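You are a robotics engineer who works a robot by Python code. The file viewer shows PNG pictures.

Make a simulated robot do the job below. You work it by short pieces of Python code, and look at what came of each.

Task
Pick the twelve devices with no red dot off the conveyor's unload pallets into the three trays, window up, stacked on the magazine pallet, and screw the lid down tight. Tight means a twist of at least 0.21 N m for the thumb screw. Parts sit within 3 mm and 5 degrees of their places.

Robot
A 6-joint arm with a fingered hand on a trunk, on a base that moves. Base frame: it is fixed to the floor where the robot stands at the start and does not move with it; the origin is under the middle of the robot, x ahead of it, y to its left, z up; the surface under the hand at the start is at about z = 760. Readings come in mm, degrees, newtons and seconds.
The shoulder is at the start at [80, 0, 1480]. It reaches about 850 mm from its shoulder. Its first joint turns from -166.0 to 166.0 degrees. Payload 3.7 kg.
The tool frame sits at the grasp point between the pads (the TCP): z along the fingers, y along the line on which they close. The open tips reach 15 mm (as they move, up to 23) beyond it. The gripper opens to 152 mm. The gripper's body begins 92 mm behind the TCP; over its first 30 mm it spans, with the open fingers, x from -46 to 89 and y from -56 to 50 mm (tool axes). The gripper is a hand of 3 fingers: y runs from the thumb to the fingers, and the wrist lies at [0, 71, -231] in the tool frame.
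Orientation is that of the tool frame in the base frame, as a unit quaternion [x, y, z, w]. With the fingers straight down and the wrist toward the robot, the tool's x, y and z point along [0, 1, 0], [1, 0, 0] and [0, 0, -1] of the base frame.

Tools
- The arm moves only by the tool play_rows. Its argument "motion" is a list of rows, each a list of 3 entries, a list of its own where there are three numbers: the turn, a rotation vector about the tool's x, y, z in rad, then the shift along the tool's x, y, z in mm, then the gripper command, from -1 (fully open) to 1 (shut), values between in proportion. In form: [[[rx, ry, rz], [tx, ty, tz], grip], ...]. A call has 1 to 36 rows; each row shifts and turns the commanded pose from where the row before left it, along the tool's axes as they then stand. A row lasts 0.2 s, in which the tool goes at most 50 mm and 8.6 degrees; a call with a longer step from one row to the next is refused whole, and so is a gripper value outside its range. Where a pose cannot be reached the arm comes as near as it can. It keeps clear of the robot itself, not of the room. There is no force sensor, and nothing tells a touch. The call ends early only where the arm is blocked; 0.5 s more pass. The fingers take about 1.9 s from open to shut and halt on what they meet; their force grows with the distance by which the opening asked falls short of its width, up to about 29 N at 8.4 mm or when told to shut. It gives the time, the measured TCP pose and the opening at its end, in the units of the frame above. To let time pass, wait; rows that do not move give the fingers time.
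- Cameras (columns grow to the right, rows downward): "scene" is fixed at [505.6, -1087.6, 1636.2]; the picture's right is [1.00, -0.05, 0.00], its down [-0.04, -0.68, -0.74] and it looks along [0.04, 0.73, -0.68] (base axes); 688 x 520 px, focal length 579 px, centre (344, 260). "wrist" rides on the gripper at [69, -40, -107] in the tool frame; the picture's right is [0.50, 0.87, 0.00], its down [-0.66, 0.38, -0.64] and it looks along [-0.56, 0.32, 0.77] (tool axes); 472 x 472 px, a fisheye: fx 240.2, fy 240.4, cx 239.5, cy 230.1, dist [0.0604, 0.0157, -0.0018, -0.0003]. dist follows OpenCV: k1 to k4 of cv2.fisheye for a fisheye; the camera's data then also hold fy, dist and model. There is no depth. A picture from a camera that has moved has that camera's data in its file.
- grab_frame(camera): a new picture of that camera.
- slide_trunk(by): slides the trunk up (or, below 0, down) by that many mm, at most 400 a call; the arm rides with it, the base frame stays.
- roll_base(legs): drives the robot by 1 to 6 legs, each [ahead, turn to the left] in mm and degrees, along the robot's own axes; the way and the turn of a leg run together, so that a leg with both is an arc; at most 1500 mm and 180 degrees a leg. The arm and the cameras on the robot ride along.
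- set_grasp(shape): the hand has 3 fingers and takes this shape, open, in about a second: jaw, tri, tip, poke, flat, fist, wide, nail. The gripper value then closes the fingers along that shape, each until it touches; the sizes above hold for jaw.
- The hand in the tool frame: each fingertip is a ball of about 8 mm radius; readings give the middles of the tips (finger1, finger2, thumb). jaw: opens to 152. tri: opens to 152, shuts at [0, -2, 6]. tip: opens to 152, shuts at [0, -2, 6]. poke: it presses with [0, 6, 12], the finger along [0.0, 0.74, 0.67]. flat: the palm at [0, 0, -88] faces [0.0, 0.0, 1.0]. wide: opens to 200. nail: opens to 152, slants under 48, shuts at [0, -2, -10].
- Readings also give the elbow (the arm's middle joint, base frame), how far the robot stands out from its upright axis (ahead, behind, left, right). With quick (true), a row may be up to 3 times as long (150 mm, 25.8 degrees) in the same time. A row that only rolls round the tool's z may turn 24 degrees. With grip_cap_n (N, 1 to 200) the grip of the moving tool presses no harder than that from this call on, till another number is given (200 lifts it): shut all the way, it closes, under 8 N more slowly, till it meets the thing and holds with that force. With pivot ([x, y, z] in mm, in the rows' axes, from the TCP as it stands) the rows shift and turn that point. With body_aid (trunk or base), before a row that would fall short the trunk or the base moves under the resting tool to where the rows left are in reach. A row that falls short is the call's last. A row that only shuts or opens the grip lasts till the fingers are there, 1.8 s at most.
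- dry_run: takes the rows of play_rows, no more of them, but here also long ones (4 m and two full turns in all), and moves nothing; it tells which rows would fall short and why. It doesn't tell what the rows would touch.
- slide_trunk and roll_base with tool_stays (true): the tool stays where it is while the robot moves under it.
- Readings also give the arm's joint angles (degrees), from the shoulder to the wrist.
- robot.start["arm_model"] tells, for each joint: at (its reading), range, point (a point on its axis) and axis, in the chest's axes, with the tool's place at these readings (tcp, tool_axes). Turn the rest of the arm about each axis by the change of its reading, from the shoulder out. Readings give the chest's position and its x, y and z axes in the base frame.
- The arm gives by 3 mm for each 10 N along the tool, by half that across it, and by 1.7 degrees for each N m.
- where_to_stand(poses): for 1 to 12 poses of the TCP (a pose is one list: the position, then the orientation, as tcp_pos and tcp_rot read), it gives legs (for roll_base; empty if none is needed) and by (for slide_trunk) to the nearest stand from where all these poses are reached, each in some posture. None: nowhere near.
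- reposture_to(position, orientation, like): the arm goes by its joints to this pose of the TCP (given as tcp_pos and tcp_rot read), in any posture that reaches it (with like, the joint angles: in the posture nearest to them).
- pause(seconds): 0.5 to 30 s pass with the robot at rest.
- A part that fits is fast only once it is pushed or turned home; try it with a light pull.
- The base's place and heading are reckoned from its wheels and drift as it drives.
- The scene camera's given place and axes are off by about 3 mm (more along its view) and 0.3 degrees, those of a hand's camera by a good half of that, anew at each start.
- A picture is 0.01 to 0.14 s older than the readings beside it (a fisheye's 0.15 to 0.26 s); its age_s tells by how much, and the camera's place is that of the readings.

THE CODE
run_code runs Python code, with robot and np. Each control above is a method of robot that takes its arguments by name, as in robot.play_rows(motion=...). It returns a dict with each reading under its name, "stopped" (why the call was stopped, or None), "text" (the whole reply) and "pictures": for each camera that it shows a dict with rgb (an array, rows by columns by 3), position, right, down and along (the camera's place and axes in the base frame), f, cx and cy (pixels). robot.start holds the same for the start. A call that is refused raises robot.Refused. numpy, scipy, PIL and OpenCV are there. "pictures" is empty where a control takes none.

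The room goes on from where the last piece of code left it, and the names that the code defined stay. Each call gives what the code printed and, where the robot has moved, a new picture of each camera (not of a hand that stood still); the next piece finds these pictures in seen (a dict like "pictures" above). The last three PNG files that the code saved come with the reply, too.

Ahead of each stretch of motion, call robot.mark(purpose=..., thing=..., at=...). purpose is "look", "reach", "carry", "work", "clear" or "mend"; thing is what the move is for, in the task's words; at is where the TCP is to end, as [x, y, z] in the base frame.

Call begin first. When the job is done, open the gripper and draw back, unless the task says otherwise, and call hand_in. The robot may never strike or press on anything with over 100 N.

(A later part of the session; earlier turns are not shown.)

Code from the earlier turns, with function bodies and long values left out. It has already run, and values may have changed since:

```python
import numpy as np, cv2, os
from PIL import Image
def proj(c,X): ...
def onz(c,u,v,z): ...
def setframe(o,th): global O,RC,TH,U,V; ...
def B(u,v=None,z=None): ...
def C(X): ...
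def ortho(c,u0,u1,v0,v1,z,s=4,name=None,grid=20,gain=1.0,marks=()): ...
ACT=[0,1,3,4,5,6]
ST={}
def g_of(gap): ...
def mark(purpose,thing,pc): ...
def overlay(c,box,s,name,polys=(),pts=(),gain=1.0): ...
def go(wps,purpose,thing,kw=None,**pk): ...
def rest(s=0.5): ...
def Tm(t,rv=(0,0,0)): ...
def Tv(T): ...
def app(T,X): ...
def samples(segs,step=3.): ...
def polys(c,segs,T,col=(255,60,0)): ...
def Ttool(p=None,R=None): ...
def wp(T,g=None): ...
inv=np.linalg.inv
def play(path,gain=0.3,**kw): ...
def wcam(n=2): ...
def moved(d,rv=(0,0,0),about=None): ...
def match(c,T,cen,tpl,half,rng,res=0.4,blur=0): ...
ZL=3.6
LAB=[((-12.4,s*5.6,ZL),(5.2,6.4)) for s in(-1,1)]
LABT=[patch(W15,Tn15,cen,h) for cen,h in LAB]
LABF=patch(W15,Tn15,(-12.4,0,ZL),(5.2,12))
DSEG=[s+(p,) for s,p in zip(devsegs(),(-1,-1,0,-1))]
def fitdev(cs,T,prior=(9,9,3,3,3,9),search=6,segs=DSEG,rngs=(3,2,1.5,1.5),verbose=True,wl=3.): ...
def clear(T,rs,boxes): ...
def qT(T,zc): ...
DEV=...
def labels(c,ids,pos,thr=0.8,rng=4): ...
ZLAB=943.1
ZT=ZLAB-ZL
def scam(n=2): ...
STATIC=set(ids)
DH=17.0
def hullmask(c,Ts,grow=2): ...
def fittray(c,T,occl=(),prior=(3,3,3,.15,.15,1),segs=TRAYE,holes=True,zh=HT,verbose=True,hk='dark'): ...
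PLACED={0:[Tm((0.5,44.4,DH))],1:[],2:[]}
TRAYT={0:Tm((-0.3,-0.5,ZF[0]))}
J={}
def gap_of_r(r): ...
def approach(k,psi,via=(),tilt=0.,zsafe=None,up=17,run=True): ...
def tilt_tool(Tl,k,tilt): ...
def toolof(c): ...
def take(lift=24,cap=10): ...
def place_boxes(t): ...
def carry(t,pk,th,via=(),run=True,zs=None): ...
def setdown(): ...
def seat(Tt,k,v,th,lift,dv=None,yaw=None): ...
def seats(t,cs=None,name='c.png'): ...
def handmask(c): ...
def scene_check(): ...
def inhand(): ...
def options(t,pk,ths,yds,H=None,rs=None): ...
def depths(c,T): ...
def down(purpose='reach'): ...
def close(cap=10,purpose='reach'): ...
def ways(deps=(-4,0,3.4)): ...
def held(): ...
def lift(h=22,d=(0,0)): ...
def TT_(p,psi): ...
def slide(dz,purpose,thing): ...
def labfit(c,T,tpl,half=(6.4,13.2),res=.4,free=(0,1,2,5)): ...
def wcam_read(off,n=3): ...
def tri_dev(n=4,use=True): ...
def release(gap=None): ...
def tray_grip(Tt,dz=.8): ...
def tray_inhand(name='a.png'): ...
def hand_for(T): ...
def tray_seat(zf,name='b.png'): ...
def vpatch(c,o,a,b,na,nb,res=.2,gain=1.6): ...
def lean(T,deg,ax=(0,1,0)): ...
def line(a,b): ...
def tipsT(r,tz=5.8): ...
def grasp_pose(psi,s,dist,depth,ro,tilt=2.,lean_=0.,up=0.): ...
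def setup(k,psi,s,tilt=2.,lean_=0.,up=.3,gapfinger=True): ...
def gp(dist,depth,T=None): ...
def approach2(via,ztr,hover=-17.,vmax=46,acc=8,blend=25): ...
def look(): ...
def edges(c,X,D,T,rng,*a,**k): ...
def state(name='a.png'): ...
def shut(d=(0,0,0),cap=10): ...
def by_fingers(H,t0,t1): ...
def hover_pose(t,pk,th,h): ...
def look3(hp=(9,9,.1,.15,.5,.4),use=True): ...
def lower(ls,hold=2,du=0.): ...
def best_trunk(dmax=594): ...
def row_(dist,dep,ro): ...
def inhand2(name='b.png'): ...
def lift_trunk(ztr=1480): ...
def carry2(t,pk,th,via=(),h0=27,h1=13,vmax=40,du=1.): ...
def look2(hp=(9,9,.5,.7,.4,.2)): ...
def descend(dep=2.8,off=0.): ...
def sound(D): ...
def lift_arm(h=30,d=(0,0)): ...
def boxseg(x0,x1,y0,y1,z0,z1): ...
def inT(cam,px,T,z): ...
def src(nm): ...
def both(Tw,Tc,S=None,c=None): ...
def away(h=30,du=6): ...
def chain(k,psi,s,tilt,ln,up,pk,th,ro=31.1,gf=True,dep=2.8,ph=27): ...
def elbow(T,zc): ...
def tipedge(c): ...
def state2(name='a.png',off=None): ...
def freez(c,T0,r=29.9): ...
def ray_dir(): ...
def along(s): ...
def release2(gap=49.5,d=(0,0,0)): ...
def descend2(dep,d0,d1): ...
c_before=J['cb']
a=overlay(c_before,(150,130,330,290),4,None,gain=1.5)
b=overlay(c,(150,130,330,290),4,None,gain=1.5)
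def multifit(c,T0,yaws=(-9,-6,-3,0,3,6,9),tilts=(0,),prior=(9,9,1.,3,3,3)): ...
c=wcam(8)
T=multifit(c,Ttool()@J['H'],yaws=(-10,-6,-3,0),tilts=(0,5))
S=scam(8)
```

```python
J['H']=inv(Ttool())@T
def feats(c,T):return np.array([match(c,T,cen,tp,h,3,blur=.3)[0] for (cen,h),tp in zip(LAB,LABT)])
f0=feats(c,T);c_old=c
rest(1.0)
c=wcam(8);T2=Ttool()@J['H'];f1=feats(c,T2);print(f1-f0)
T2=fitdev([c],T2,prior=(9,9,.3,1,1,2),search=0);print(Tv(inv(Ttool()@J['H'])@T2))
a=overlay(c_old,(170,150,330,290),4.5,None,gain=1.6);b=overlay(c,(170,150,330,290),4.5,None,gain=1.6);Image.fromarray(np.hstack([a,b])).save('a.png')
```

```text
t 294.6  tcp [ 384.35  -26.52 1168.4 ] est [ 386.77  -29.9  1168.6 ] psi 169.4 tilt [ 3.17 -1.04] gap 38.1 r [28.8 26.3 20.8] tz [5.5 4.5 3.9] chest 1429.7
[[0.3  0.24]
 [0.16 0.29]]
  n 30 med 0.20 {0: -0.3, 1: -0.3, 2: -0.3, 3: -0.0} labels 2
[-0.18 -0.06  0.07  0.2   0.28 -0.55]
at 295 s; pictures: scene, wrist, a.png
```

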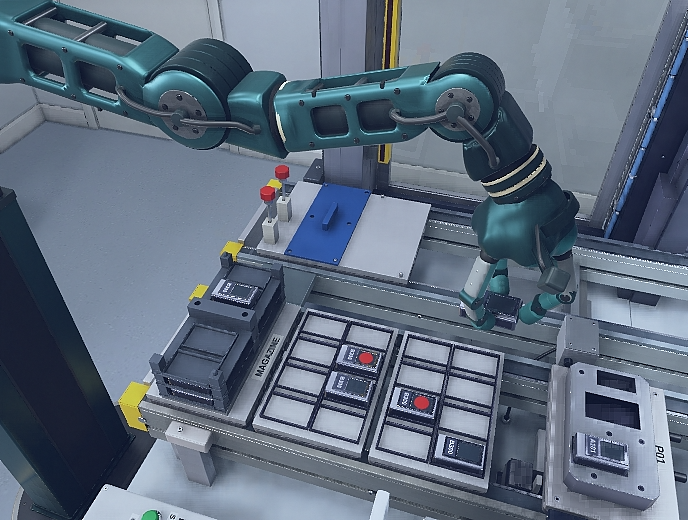

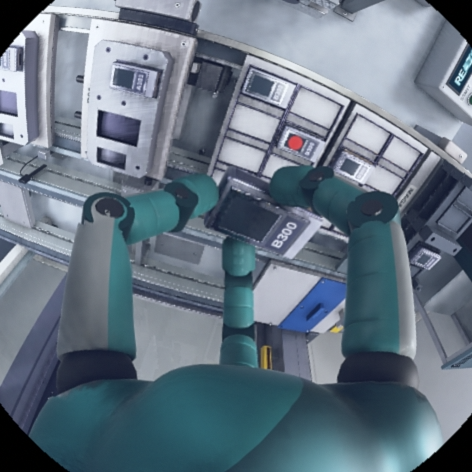

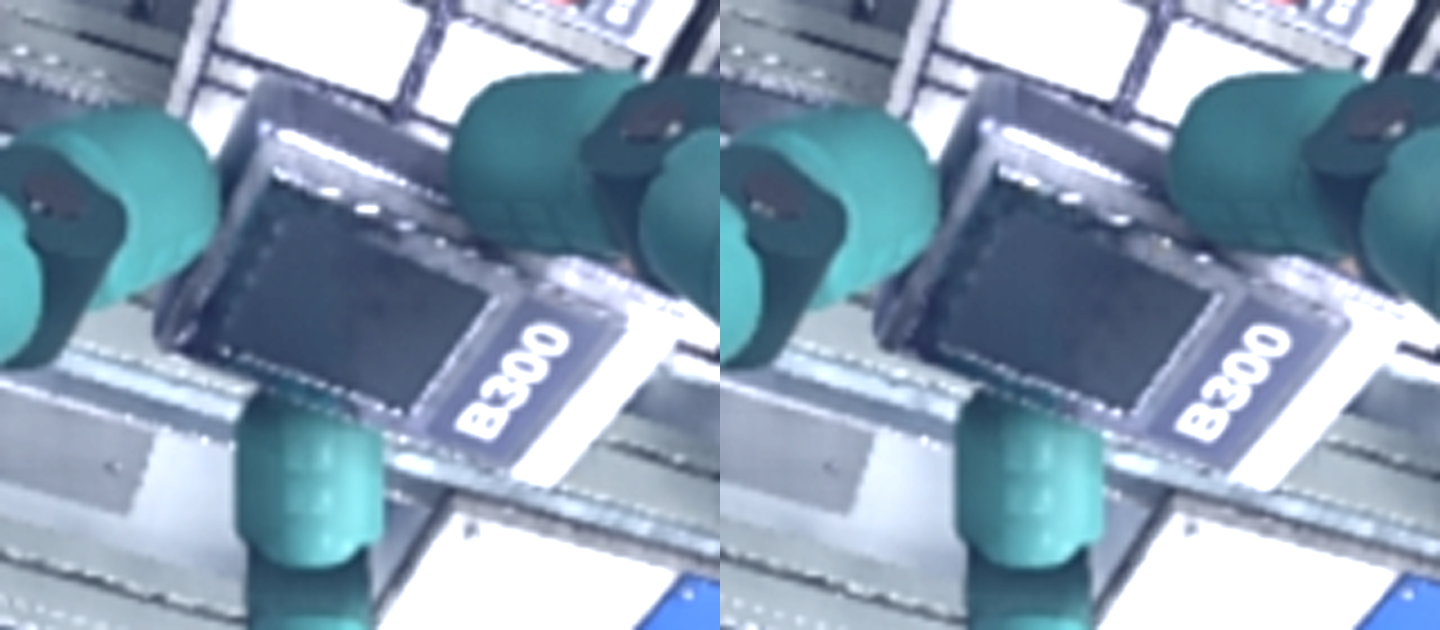

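```python
def seat(Tt,k,v,th,lift,dv=None,yaw=None):
    dv=J.get('dv',.3) if dv is None else dv;yaw=J.get('yaw',0.) if yaw is None else yaw;s=np.sign(v);ph=J.get('phi',0.)
    R=Tm((0,0,0),(-s*th,0,0))@Tm((0,0,0),(0,-ph,0))
    return Tt@Tm((J.get('du0',0.),v+s*dv,lift),(0,0,yaw))@Tm((-31,s*17.8,0))@R@Tm((31,-s*17.8,DH))
J['H']=inv(Ttool())@T2;J['tips']=np.array(ST['r']['fingertips'])
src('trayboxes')
for ph in (7,9):
  for th in (1.5,3):
    J.update(phi=ph,du0=-.4,yaw=0.,dv=0.);Ts=seat(TRAYT[2],2,94.8,th,1.)
    Th=Ts@inv(J['H']);print(ph,th,clear(Th,[28,27,21],place_boxes(2)),app(inv(TRAYT[2])@Th,J['tips']).round(1).tolist())
    print('    ',[np.round(qT(hover_pose(2,'B',th,h),1430)[0][ACT]).tolist() for h in (0,24)])
```

```text
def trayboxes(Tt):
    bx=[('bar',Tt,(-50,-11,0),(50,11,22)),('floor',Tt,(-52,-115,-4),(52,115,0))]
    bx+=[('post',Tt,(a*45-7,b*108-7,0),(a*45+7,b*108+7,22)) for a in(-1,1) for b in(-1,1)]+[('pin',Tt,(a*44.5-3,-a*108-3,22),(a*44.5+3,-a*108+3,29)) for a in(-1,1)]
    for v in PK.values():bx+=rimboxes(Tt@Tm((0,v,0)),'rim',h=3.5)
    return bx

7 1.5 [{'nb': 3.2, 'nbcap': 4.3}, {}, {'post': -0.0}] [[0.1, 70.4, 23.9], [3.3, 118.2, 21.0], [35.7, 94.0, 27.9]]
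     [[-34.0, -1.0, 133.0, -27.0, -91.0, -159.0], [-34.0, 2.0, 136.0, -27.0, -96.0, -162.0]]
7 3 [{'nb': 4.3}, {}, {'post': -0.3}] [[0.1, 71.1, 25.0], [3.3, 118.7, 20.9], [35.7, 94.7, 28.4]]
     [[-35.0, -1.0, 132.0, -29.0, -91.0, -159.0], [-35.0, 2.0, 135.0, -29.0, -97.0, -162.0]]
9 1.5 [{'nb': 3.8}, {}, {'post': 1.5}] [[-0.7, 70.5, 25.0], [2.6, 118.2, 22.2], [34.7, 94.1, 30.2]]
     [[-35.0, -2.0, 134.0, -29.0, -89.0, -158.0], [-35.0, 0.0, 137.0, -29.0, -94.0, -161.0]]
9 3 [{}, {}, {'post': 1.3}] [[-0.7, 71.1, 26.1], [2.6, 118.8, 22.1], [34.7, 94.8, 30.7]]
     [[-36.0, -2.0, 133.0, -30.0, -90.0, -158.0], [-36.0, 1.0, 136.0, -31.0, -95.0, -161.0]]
at 295 s; pictures: none, as the robot has not moved
```

```python
ST['p']=ST['pm']-RC@[-1,3.,-2.2];ST['R']=ST['Rm'].copy()
J.update(phi=9.3,du0=-.4,yaw=0.,dv=-.2,t=2,v=94.8,th=1.2,purpose='carry')
hi=Tm((1,0,0))@hover_pose(2,'B',1.2,26);pre=hover_pose(2,'B',1.2,11)
mid=lean(TT_((190,45,1105),172.5),-5.5)
go([wp(mid),wp(hi),wp(pre)],'carry','device',vmax=40,acc=7,blend=18,vend=4,kw=dict(gain=0));rest()
c=wcam(6);T=multifit(c,Ttool()@J['H'],yaws=(-3,0),prior=(9,9,.3,1,1,3));print('change',Tv(inv(J['H'])@inv(Ttool())@T));J['H']=inv(Ttool())@T
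J['tips']=np.array(ST['r']['fingertips']);look2((9,9,.1,.5,.5,.5));tri_dev(5,False)
print(app(inv(J['H']),J['tips']).round(1).tolist())
```

```text
margins [3, 2, 2, 2, 2, 2, 3, 3, 3, 4, 5, 7, 9, 10, 11, 12]
t 298.3  tcp [  13.57  100.74 1027.8 ] est [  14.34   96.08 1029.29] psi 178.0 tilt [ 9.42 -4.91] gap 38.0 r [28.8 26.3 20.8] tz [5.5 4.5 3.9] chest 1429.7
  err [-0.77  4.66 -1.49]
t 298.8  tcp [  13.41  100.57 1027.9 ] est [  14.34   96.08 1029.29] psi 178.0 tilt [ 9.42 -4.91] gap 38.0 r [29.1 26.3 20.8] tz [5.3 4.5 3.9] chest 1429.7
-3 0 (25.0, 0.9607828259468079) [  -2.43   95.57 1021.67   -2.79   -9.15   -0.21]
0 0 (25.0, 0.9548694491386414) [  -2.44   95.59 1021.68   -3.02   -9.12   -0.31]
change [ 0.23 -0.49 -0.03 -1.61  0.15 -0.18]
  n 30 med 0.18 {0: -0.1, 1: 0.1, 2: 0.4, 3: -0.1} labels 2
  tray n 119 med 0.12 {0: -0.1, 1: -0.3, 3: -0.0, 4: 0.0, 5: -0.1, 6: 1.0, 7: -0.2} holes [array([-1. , -0.8]), array([-0., -0.])] -> [  1.9   -2.37 987.4    0.04   0.04   0.36]
  start [  2.4   -1.82 987.53   0.04   0.04   0.23] change in hand [-0.01  0.03  0.   -0.09  0.03 -0.03] 
  device in tray [-3.75 98.01 34.2  -2.95 -9.16 -0.61] seat [-3.55 95.06 22.15 -1.2  -9.3   0.1 ]
  bottom corners [[-31.9, -15.2, 13.4], [-31.4, 20.3, 11.6], [29.3, -15.6, 23.3], [29.8, 19.9, 21.5]]
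  tips in tray [[-1.8, 73.5, 36.1], [2.2, 121.3, 33.4], [34.1, 96.9, 41.5]]
  scene score 0.89 [ 0.37 -2.04] along ray 3.62 left [0.42 0.03]
  seated 44.2 (np.float32(0.94037044), array([0.03, 0.64, 0.  ]))
[[2.4, -24.6, 0.3], [5.6, 23.4, -0.5], [38.6, -0.9, 1.1]]
at 299 s; pictures: scene, wrist, c.png
```

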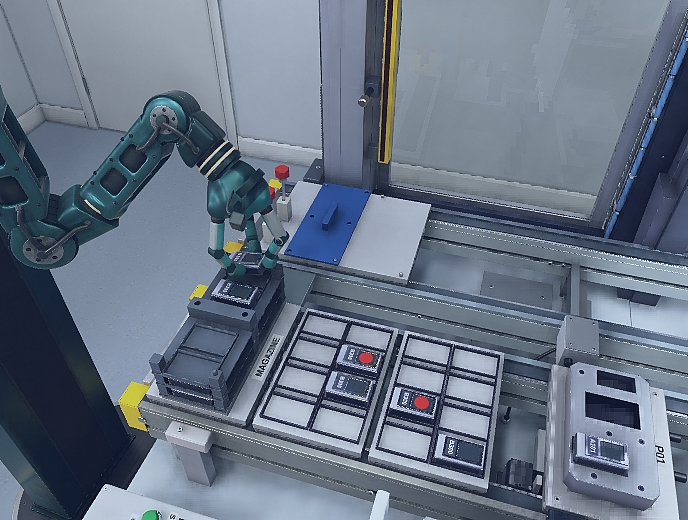

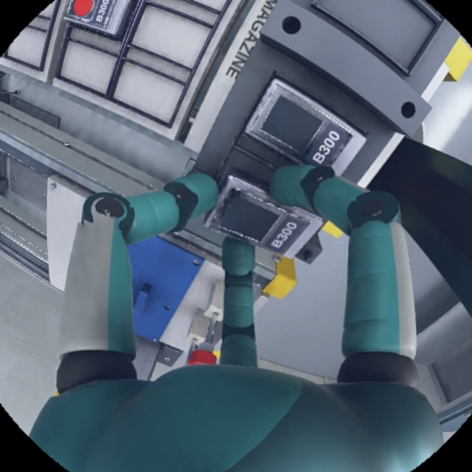

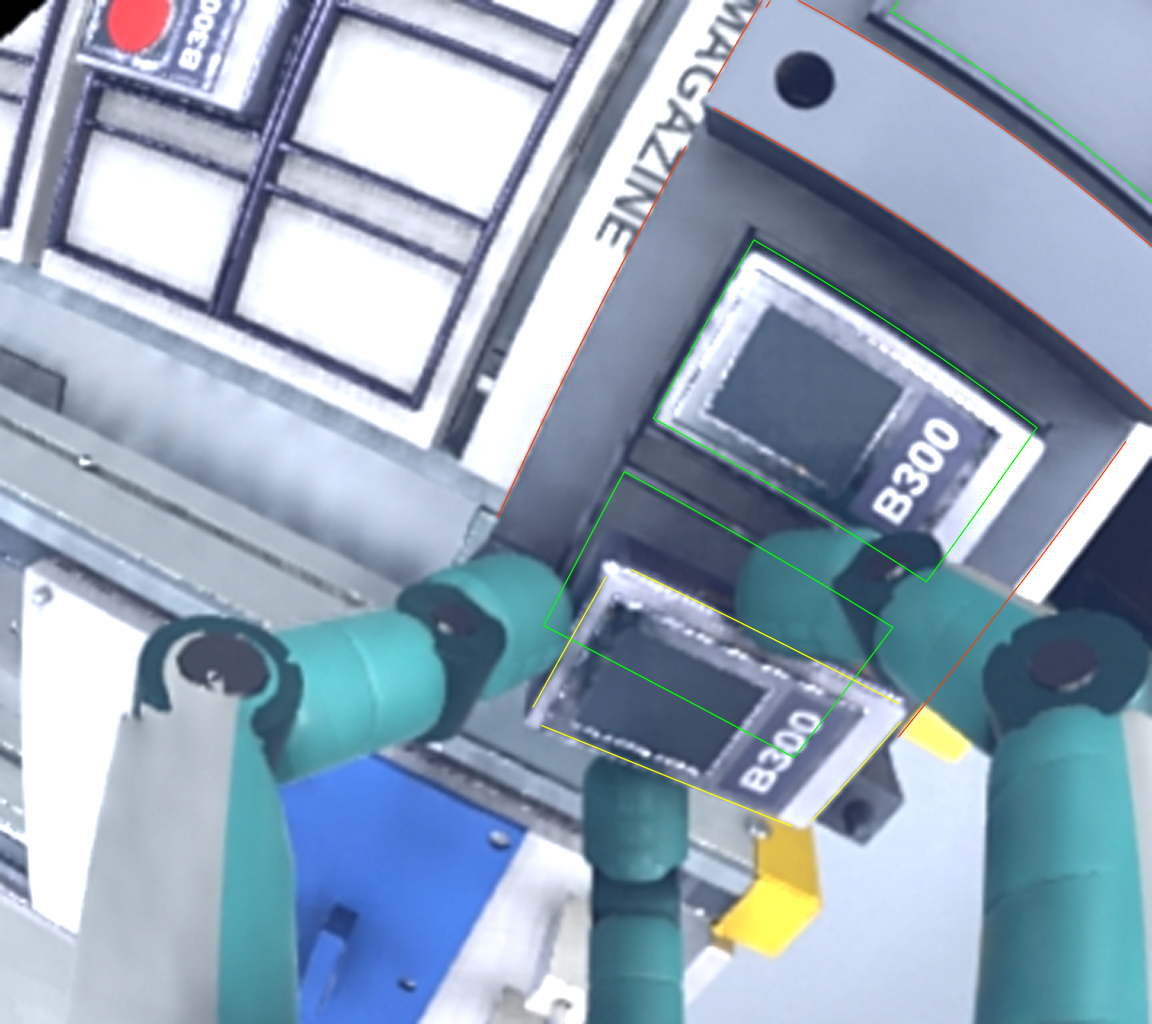

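```python
along(.5);J['th']=2.2
d=lower((8.5,1.4),du=0.)
```

```text
device in tray [-3.91 98.22 33.78 -2.95 -9.16 -0.61] tips in device [[2.6, -24.8, 0.7], [5.8, 23.1, -0.1], [38.8, -1.1, 1.5]]
margins [11, 12, 12, 12, 12, 12]
t 300.5  tcp [  13.76   97.29 1016.9 ] est [  14.69   93.47 1019.4 ] psi 178.6 tilt [ 9.35 -4.22] gap 37.9 r [28.4 26.3 20.9] tz [5.1 4.5 5.3] chest 1429.7
  err [-0.93  3.83 -2.5 ]
  n 33 med 0.38 {0: -0.6, 1: -0.4, 2: -0.1, 3: -0.1} labels 2
  tray n 121 med 0.13 {0: -0.1, 1: -0.2, 3: -0.0, 4: 0.0, 5: -0.1, 6: 1.1, 7: -0.1} holes [array([-1.1, -0.9]), array([-0.1, -0.1])] -> [  1.45  -2.07 986.9    0.14  -0.22   0.43]
  start [  2.75  -1.13 988.42   0.14  -0.22   0.36] change in hand [-0.23 -0.    0.05  0.37  0.18 -0.16] 
  device in tray [-2.78 95.38 24.36 -2.15 -8.87 -0.03] seat [-3.55 95.45 22.45 -2.2  -9.3   0.18]
  bottom corners [[-30.8, -17.9, 3.5], [-30.7, 17.7, 2.1], [30.4, -17.8, 13.0], [30.5, 17.8, 11.7]]
  tips in tray [[0.2, 70.9, 26.6], [2.9, 118.3, 24.1], [35.6, 95.0, 30.4]]
  scene score 0.90 [ 0.33 -2.17] along ray 4.36 left [0.43 0.04]
  seated 44.2 (np.float32(0.63717467), array([0.05, 0.55, 0.  ]))
  off seat [ 0.78 -0.06  1.9   0.05  0.43 -0.21]
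at 300 s; pictures: scene, wrist, c.png
```

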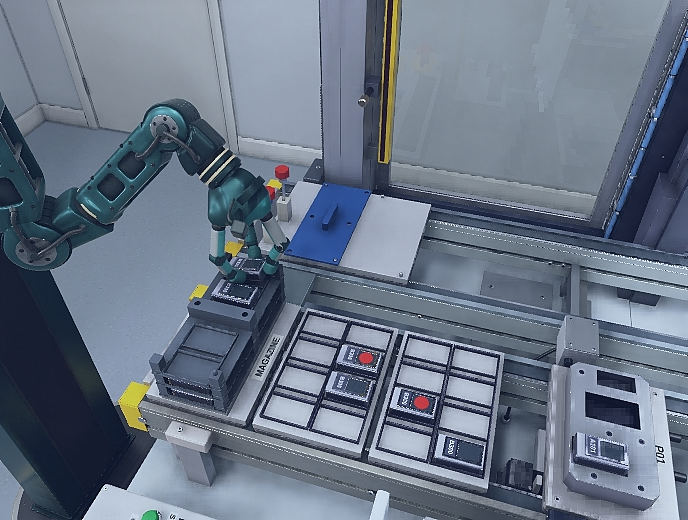

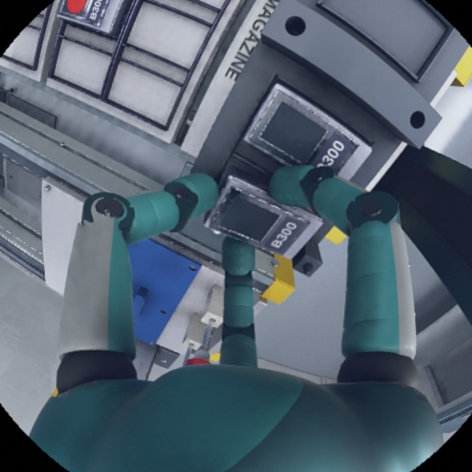

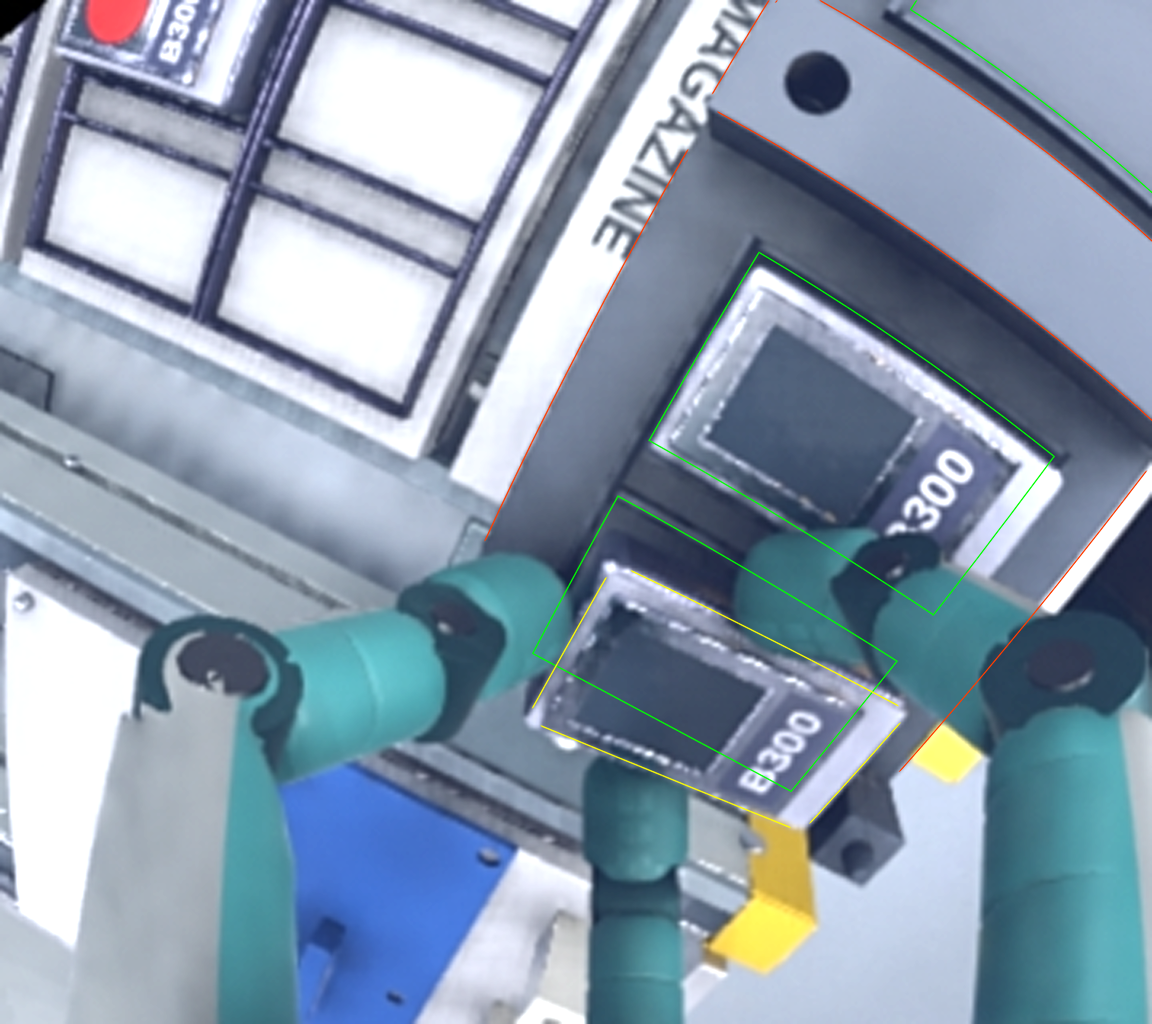

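```python
release2(47.5,(-.9,-.2,-.2))
S=scam(5);overlay(S,(170,225,310,350),7.5,'b.png',gain=1.6)
```

```text
t 301.9  tcp [  13.07   96.83 1017.1 ] est [  13.79   93.27 1019.2 ] psi 178.7 tilt [ 9.34 -4.21] gap 47.2 r [31.6 31.1 31.3] tz [7.4 6.1 6.3] chest 1429.7
  err [-0.71  3.57 -2.1 ]
  n 43 med 0.37 {0: -0.3, 1: -0.1, 2: 0.5, 3: -0.4} labels 2
  if flat [-0.72 94.33 17.   -0.    0.   -0.58] tray [  1.49  -2.03 986.83   0.08  -0.34   0.46]
  scene check 0.90767205 [ 0.06 -1.72  0.  ]
at 302 s; pictures: scene, wrist, c.png, b.png
```

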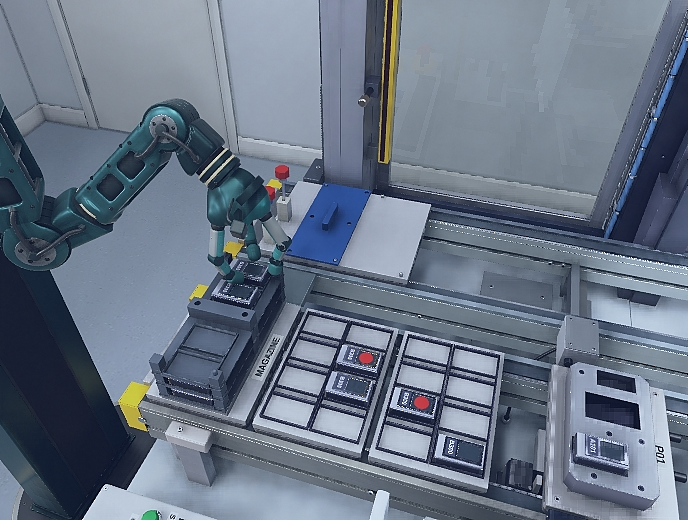

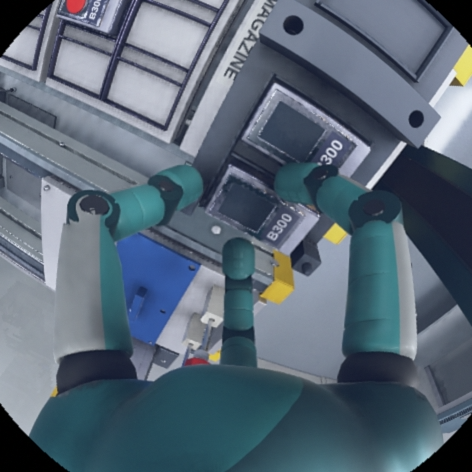

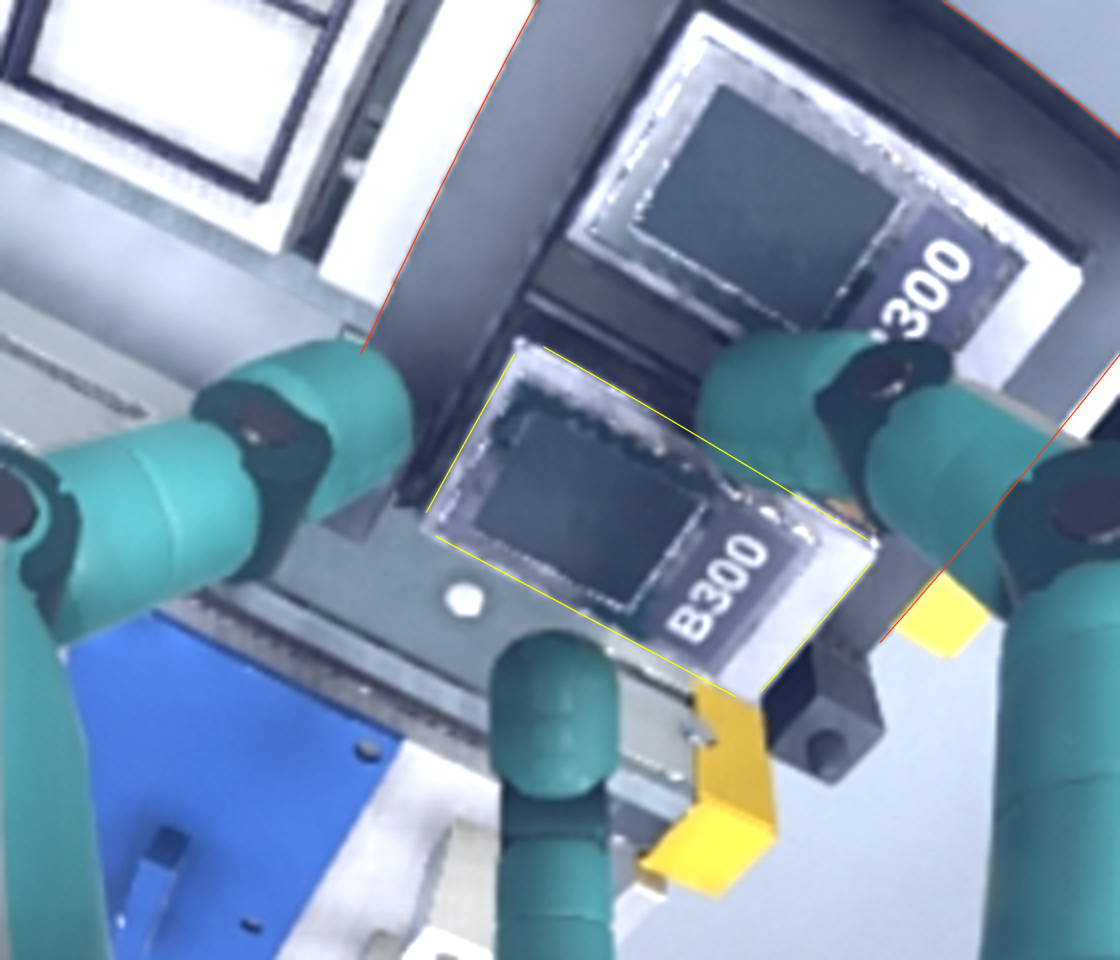

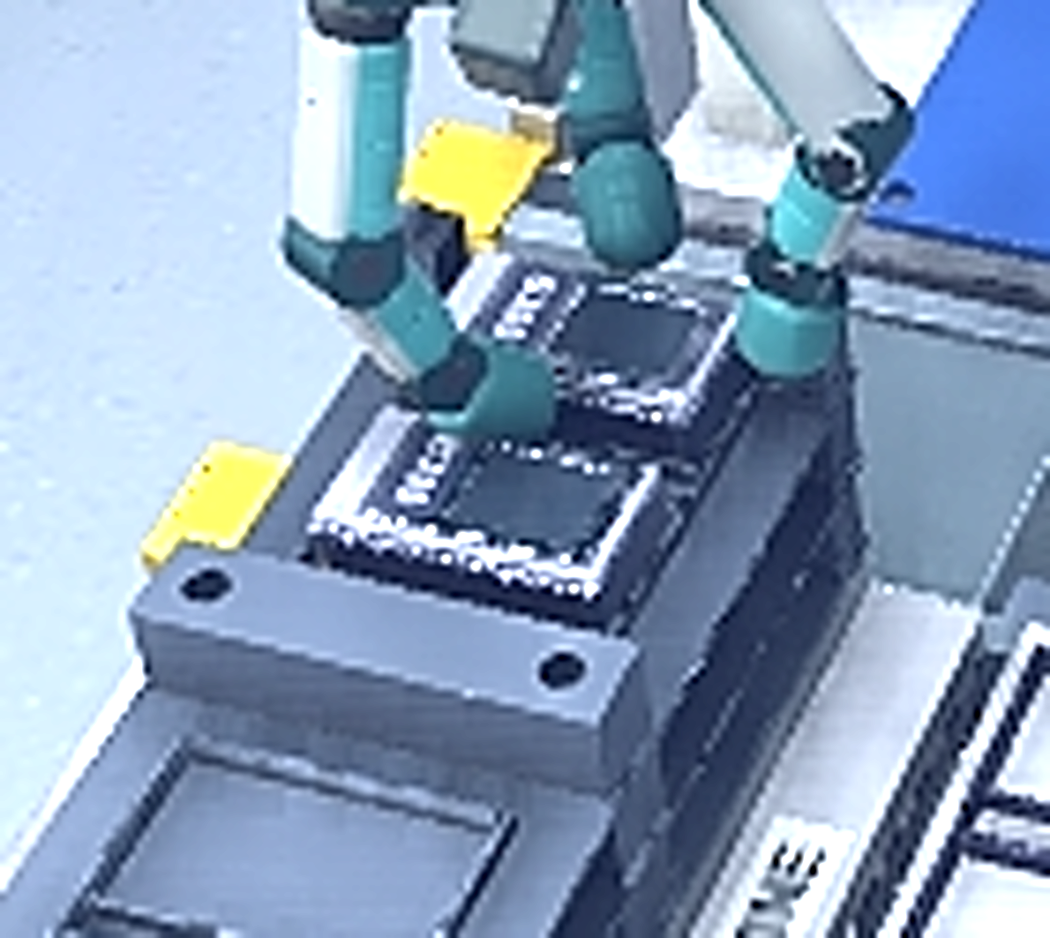

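```python
PLACED[2].append(Tm((-.7,94.3,DH)));J.update(phi=0.,du0=0.)
setup((3,0),124,1,.5,-3.3,-2.5,True);J['ro']=31.1
Tk=Tm((*DEV[(3,0)],ZT));print(elbow(gp(25.9,3,Tk),1200),app(inv(Tk)@gp(25.9,2.6,Tk),tipsT(31.1)).round(1))
via=[wp(moved(np.array([0,0,10.]))),wp(moved(np.array([16,-4,30.]),(1,1.5,-5)),g_of(56))]
approach2(via,1200)
print('elbow',C(np.array(ST['r']['elbow'])),ST['r']['joint angles'])
```

```text
(array([  41.11,  -19.56, 1134.15]), np.float64(599.1539330578264)) [[-48.3  -4.2  -5.4]
 [ -3.7  25.9  -2.6]
 [  0.  -27.8  -2.9]]
margins [11, 11, 12, 11, 11, 12, 14, 14, 16, 18, 21, 24, 28, 32, 31]
t 305.4  tcp [ 354.36  -81.82 1188.9 ] est [ 355.43  -84.1  1190.96] psi 124.0 tilt [3.48 0.49] gap 47.1 r [31.9 32.2 31.6] tz [6.1 6.8 5.4] chest 1429.7
  err [-1.07  2.28 -2.06]
t 309.1  tcp [353.95 -81.01 960.1 ] est [355.43 -84.1  965.66] psi 124.1 tilt [3.48 0.49] gap 47.1 r [31.9 32.2 31.6] tz [6.1 6.8 5.4] chest 1204.4
t 309.6  tcp [354.01 -82.05 958.7 ] est [355.43 -84.1  965.66] psi 124.1 tilt [3.48 0.49] gap 47.1 r [31.9 32.2 31.6] tz [6.1 6.8 5.4] chest 1204.3
  loc [(3, 0)] corr [-2.31 -2.46 -1.61 -0.02  0.02  0.01] sd [1.1  1.57 2.47] res 0.01 | tool [353.08 -86.58 964.02] reading-tool [ 0.93  4.53 -5.32]
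  n 35 med 0.61 {0: -0.7, 1: 0.9, 2: -0.2, 3: -0.4} labels 2
  device [372.82 -81.95 939.5    0.     0.     1.21] map [373.1 -81.8] tips [[-51.3, -5.9, 16.6], [-4.5, 24.4, 18.8], [-2.4, -30.7, 19.9]]
elbow [  43.34  -16.45 1138.2 ] [-0.9, 72.7, 0.0, 35.9, -31.5, -80.9, -127.2]
at 310 s; pictures: scene, wrist, a.png
```

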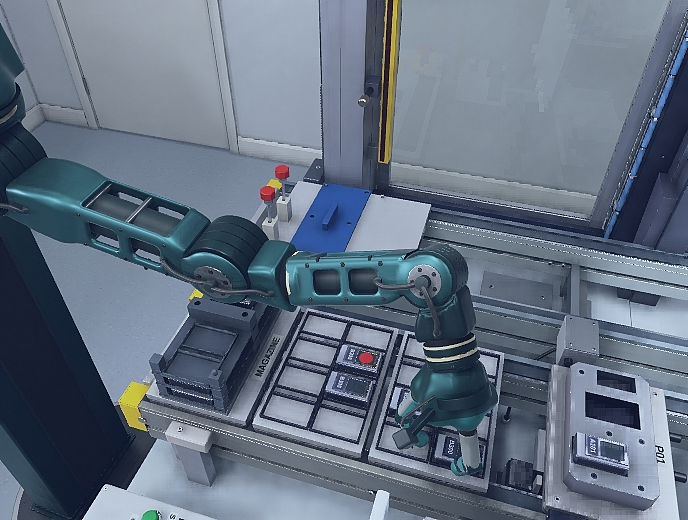

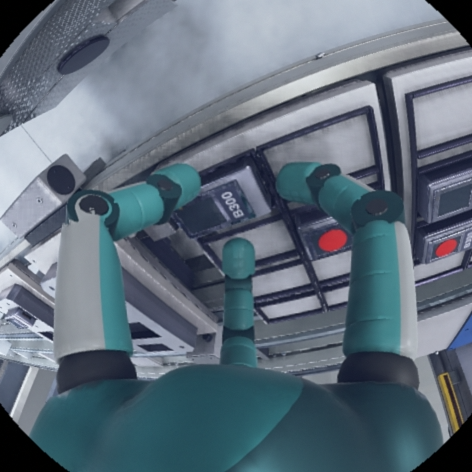

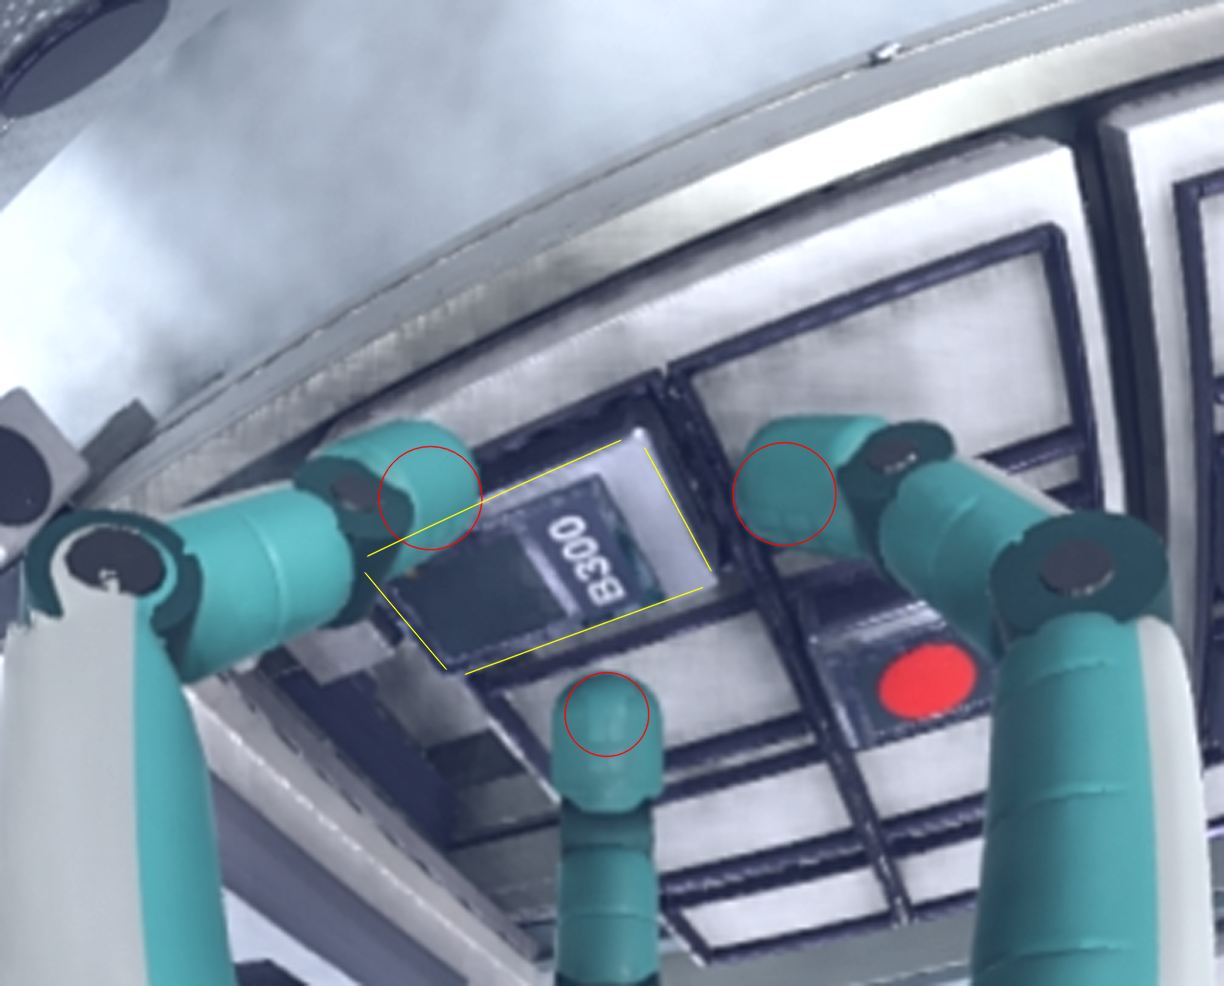

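```python
def redblob(c,X,R=9):
    p=proj(c,B(X));a=np.linspace(0,6.3,24);ring=proj(c,B(np.array(X)+np.c_[13*np.cos(a),13*np.sin(a),0*a]))
    m=np.zeros(c['rgb'].shape[:2],np.uint8);cv2.fillPoly(m,[np.round(ring).astype(np.int32)],1)
    im=c['rgb'].astype(float);red=np.clip((im[...,0]-np.maximum(im[...,1],im[...,2])),0,None)*m
    red=np.clip(red/np.percentile(red[red>40],60),0,1) if (red>40).sum()>10 else red*0
    yy,xx=np.nonzero(red>.15);w=red[yy,xx]
    Xs=np.array([C(onz(c,x,y,X[2])) for x,y in zip(xx,yy)])
    # area weights on the plane
    Xa=np.array([C(onz(c,x+1,y,X[2])) for x,y in zip(xx,yy)])-Xs;Xb=np.array([C(onz(c,x,y+1,X[2])) for x,y in zip(xx,yy)])-Xs
    ar=np.abs(np.cross(Xa,Xb)[:,2]);cen=(Xs*(w*ar)[:,None]).sum(0)/(w*ar).sum()
    return cen,np.sqrt((w*ar).sum()/np.pi)
RD={}
for kk in((2,1),(1,2)):
    for nm in ('S18','S23'):
        try:print(kk,nm,redblob(globals()[nm],np.r_[DEV[kk]+[10,0],ZLAB]))
        except Exception as e:print(e)
S=scam(5)
X12=redblob(S,np.r_[DEV[(1,2)]+[10,0],ZLAB]);print('now',X12,X12[0][:2]-DEV[(1,2)])
ST['p']=ST['pm']-RC@[-.6,3.2,-2.1];ST['R']=ST['Rm'].copy();c=wcam(6)
for kk in((2,1),(1,2)):
    X=redblob(c,np.r_[DEV[kk]+[10,0],ZLAB]);print(kk,X,X[0][:2]-DEV[kk])
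obs=labels(c,list(STATIC),DEV,thr=.55,rng=6);print({q:(np.round(C(onz(c,*px,ZLAB))[:2]+[12.4,0]-DEV[q],2).tolist(),round(float(s_),2)) for q,(px,s_) in obs.items()})
T=fitdev([c],Tm((*DEV[(3,0)],ZT)),prior=(9,9,.05,.05,.05,.5));print(Tv(T),depths(c,T))
freez(c,T)
ortho(c,260,430,-120,20,928.5,s=6,name='b.png',grid=10,gain=1.5)
```

```text
(2, 1) S18 (array([310.76, -27.27, 943.1 ]), np.float64(9.766621140800641))
(2, 1) S23 (array([310.48, -27.31, 943.1 ]), np.float64(9.78163849460103))
(1, 2) S18 (array([215.79,  26.43, 943.1 ]), np.float64(9.82734161792722))
(1, 2) S23 (array([215.39,  26.63, 943.1 ]), np.float64(9.860159307087905))
now (array([215.38,  25.99, 943.1 ]), np.float64(9.748700125269563)) [10.47 -1.02]
(2, 1) (array([310.1 , -26.99, 943.1 ]), np.float64(10.01331079254974)) [10.16 -1.5 ]
(1, 2) (array([214.88,  24.93, 943.1 ]), np.float64(9.911102312391591)) [ 9.98 -2.08]
{(3, 0): ([0.35, -0.57], 0.96)}
  n 33 med 0.49 {0: -0.4, 1: -1.4, 2: 0.5, 3: -0.1} labels 2
[373.37 -82.59 939.5   -0.    -0.    -0.03] [[-50.1, -5.1, 13.3], [-4.1, 26.3, 15.6], [-0.7, -28.8, 16.8]]
  n 35 med 0.38 {0: -0.2, 1: -0.7, 2: 0.8, 3: 0.1} labels 2
  n 35 med 0.38 {0: -0.2, 1: -0.7, 2: 0.7, 3: 0.2} labels 2
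    [372.89 -83.55 941.11  -0.    -0.    -0.44] tips [[-47.7, -4.2, 12.4], [-5.1, 25.2, 15.2], [-1.0, -26.4, 15.0]]
at 310 s; pictures: b.png
```

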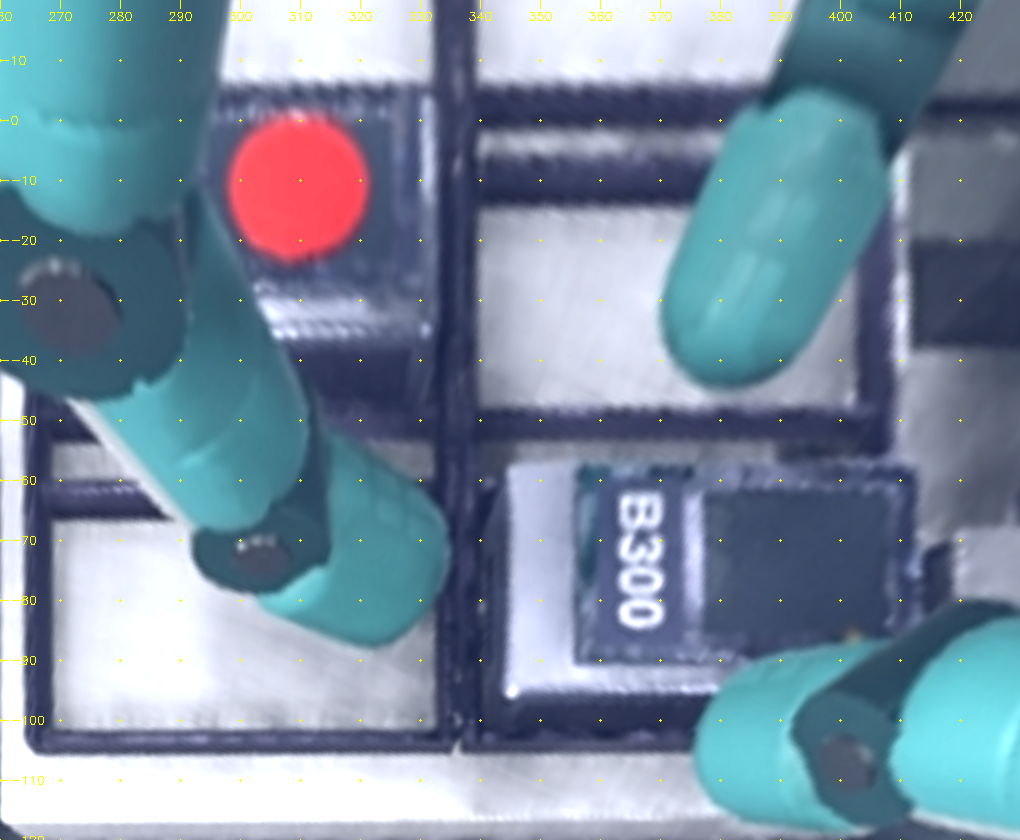

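```python
k=J['k'];J['T']=J['Td']=Tm((373.4,-82.5,ZT),(0,0,0));OFF=RC.T@(ST['pm']-ST['p'])
D=descend2(2.6,26.2,26.0)
freez(J['cb'],J['Td']);print(redblob(J['cb'],np.r_[DEV[(2,1)]+[10,0],ZLAB]))
```

```text
margins [33, 32, 31, 31, 31, 31, 31]
t 311.2  tcp [354.6  -80.45 939.5 ] est [355.73 -84.5  941.66] psi 123.9 tilt [3.02 0.38] gap 46.8 r [31.9 31.1 31.6] tz [6.1 6.  5.4] chest 1204.3
  err [-1.12  4.05 -2.16]
  labels {}
  n 36 med 0.39 {0: -0.6, 1: -0.3, 2: 0.1, 3: 0.0} labels 2
  hand off [-0.52  0.85 -0.06] device moved [-0.39  0.38  0.    0.   -0.   -0.17] 
  tips [[-49.2, -4.0, -5.7], [-4.4, 26.7, -3.0], [0.2, -27.7, -2.5]]
  n 36 med 0.31 {0: -0.4, 1: 0.0, 2: 0.3, 3: 0.2} labels 2
  n 36 med 0.25 {0: -0.4, 1: 0.0, 2: 0.2, 3: 0.3} labels 2
    [372.71 -82.75 940.22   0.    -0.    -0.71] tips [[-47.0, -3.5, -5.7], [-4.4, 25.9, -3.2], [-0.2, -25.7, -3.4]]
(array([310.66, -26.83, 943.1 ]), np.float64(9.54062049125609))
at 311 s; pictures: scene, wrist, a.png
```

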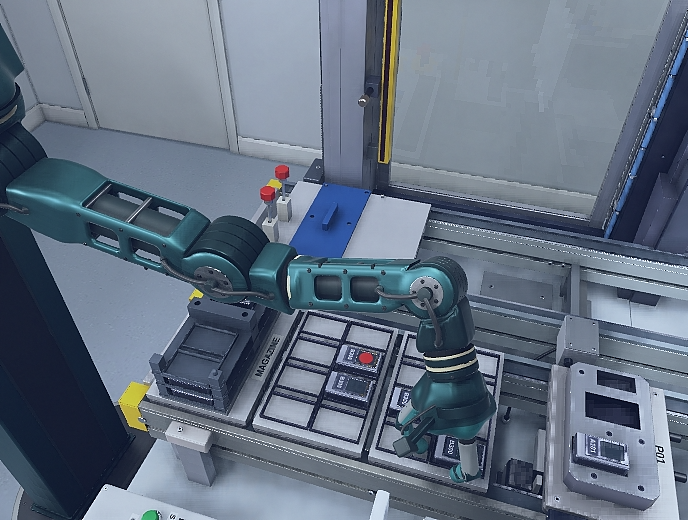

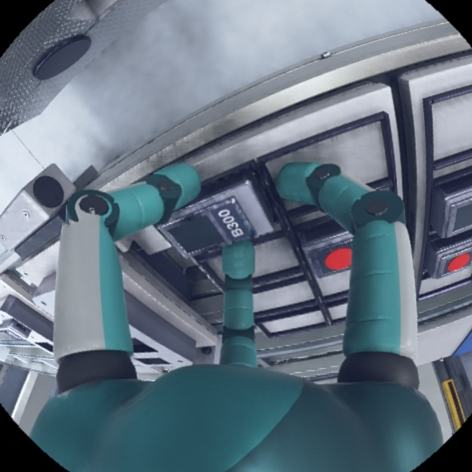

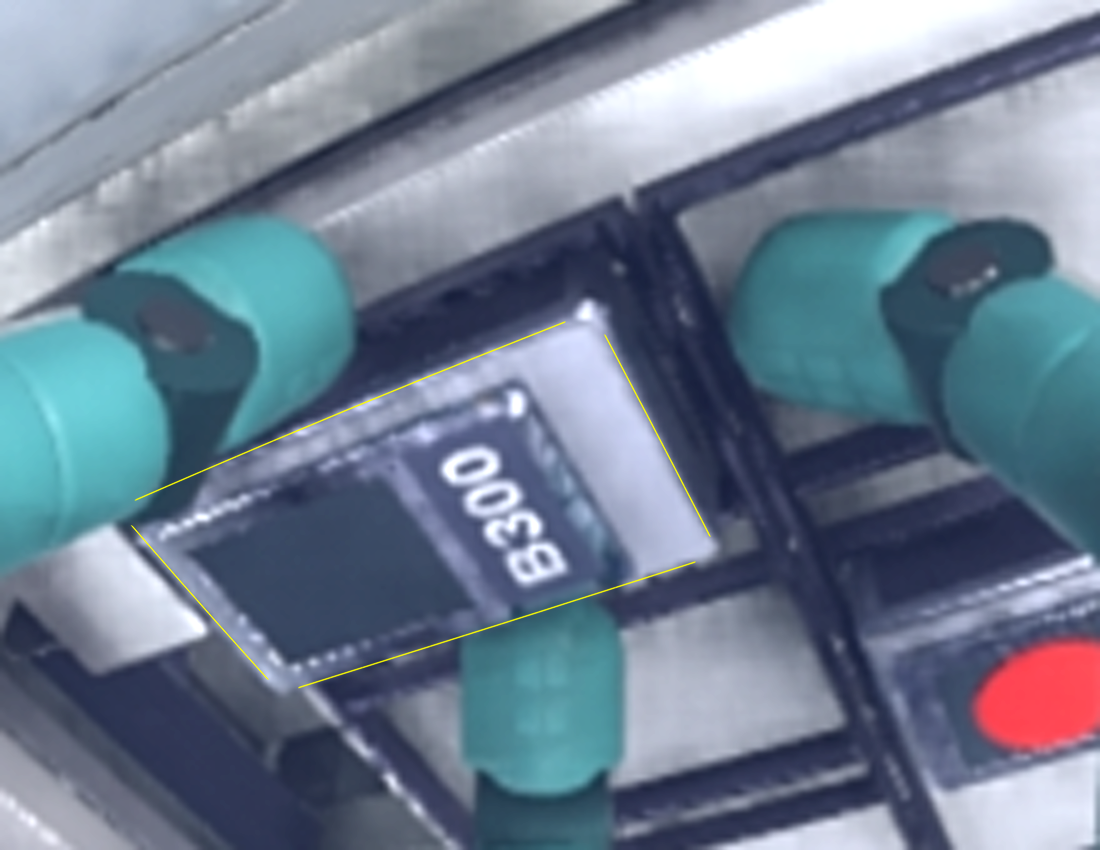

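```python
gc=g_of(33.8);path=[(ST['p'],ST['R'],gc)]*3
mark('reach','device',C(ST['p']));play(path,gain=0,grip_cap_n=10);D=state2();freez(J['cb'],J['Td'])
```

```text
t 312.7  tcp [354.42 -78.49 940.6 ] est [355.73 -84.5  941.66] psi 123.9 tilt [2.97 0.48] gap 40.1 r [25.9 28.7 26.8] tz [4.6 6.5 5.9] chest 1204.3
  err [-1.3   6.01 -1.06]
  labels {}
  n 26 med 0.50 {0: 0.2, 1: 0.5, 2: 0.5, 3: -0.1} labels 2
  hand off [-0.7   2.81  1.04] device moved [-0.9   4.31  0.    0.   -0.   -0.11] 
  tips [[-43.1, -5.0, -2.8], [-4.2, 22.2, -2.4], [-2.6, -26.0, -2.1]]
  n 25 med 0.26 {0: 0.4, 1: 0.2, 2: 0.4, 3: -0.2} labels 2
  n 25 med 0.25 {0: 0.4, 1: 0.1, 2: 0.4, 3: -0.2} labels 2
    [372.74 -77.63 938.89  -0.    -0.     0.19] tips [[-47.2, -5.9, -3.2], [-4.2, 22.8, -0.8], [-0.9, -28.8, -1.0]]
at 313 s; pictures: scene, wrist, a.png
```

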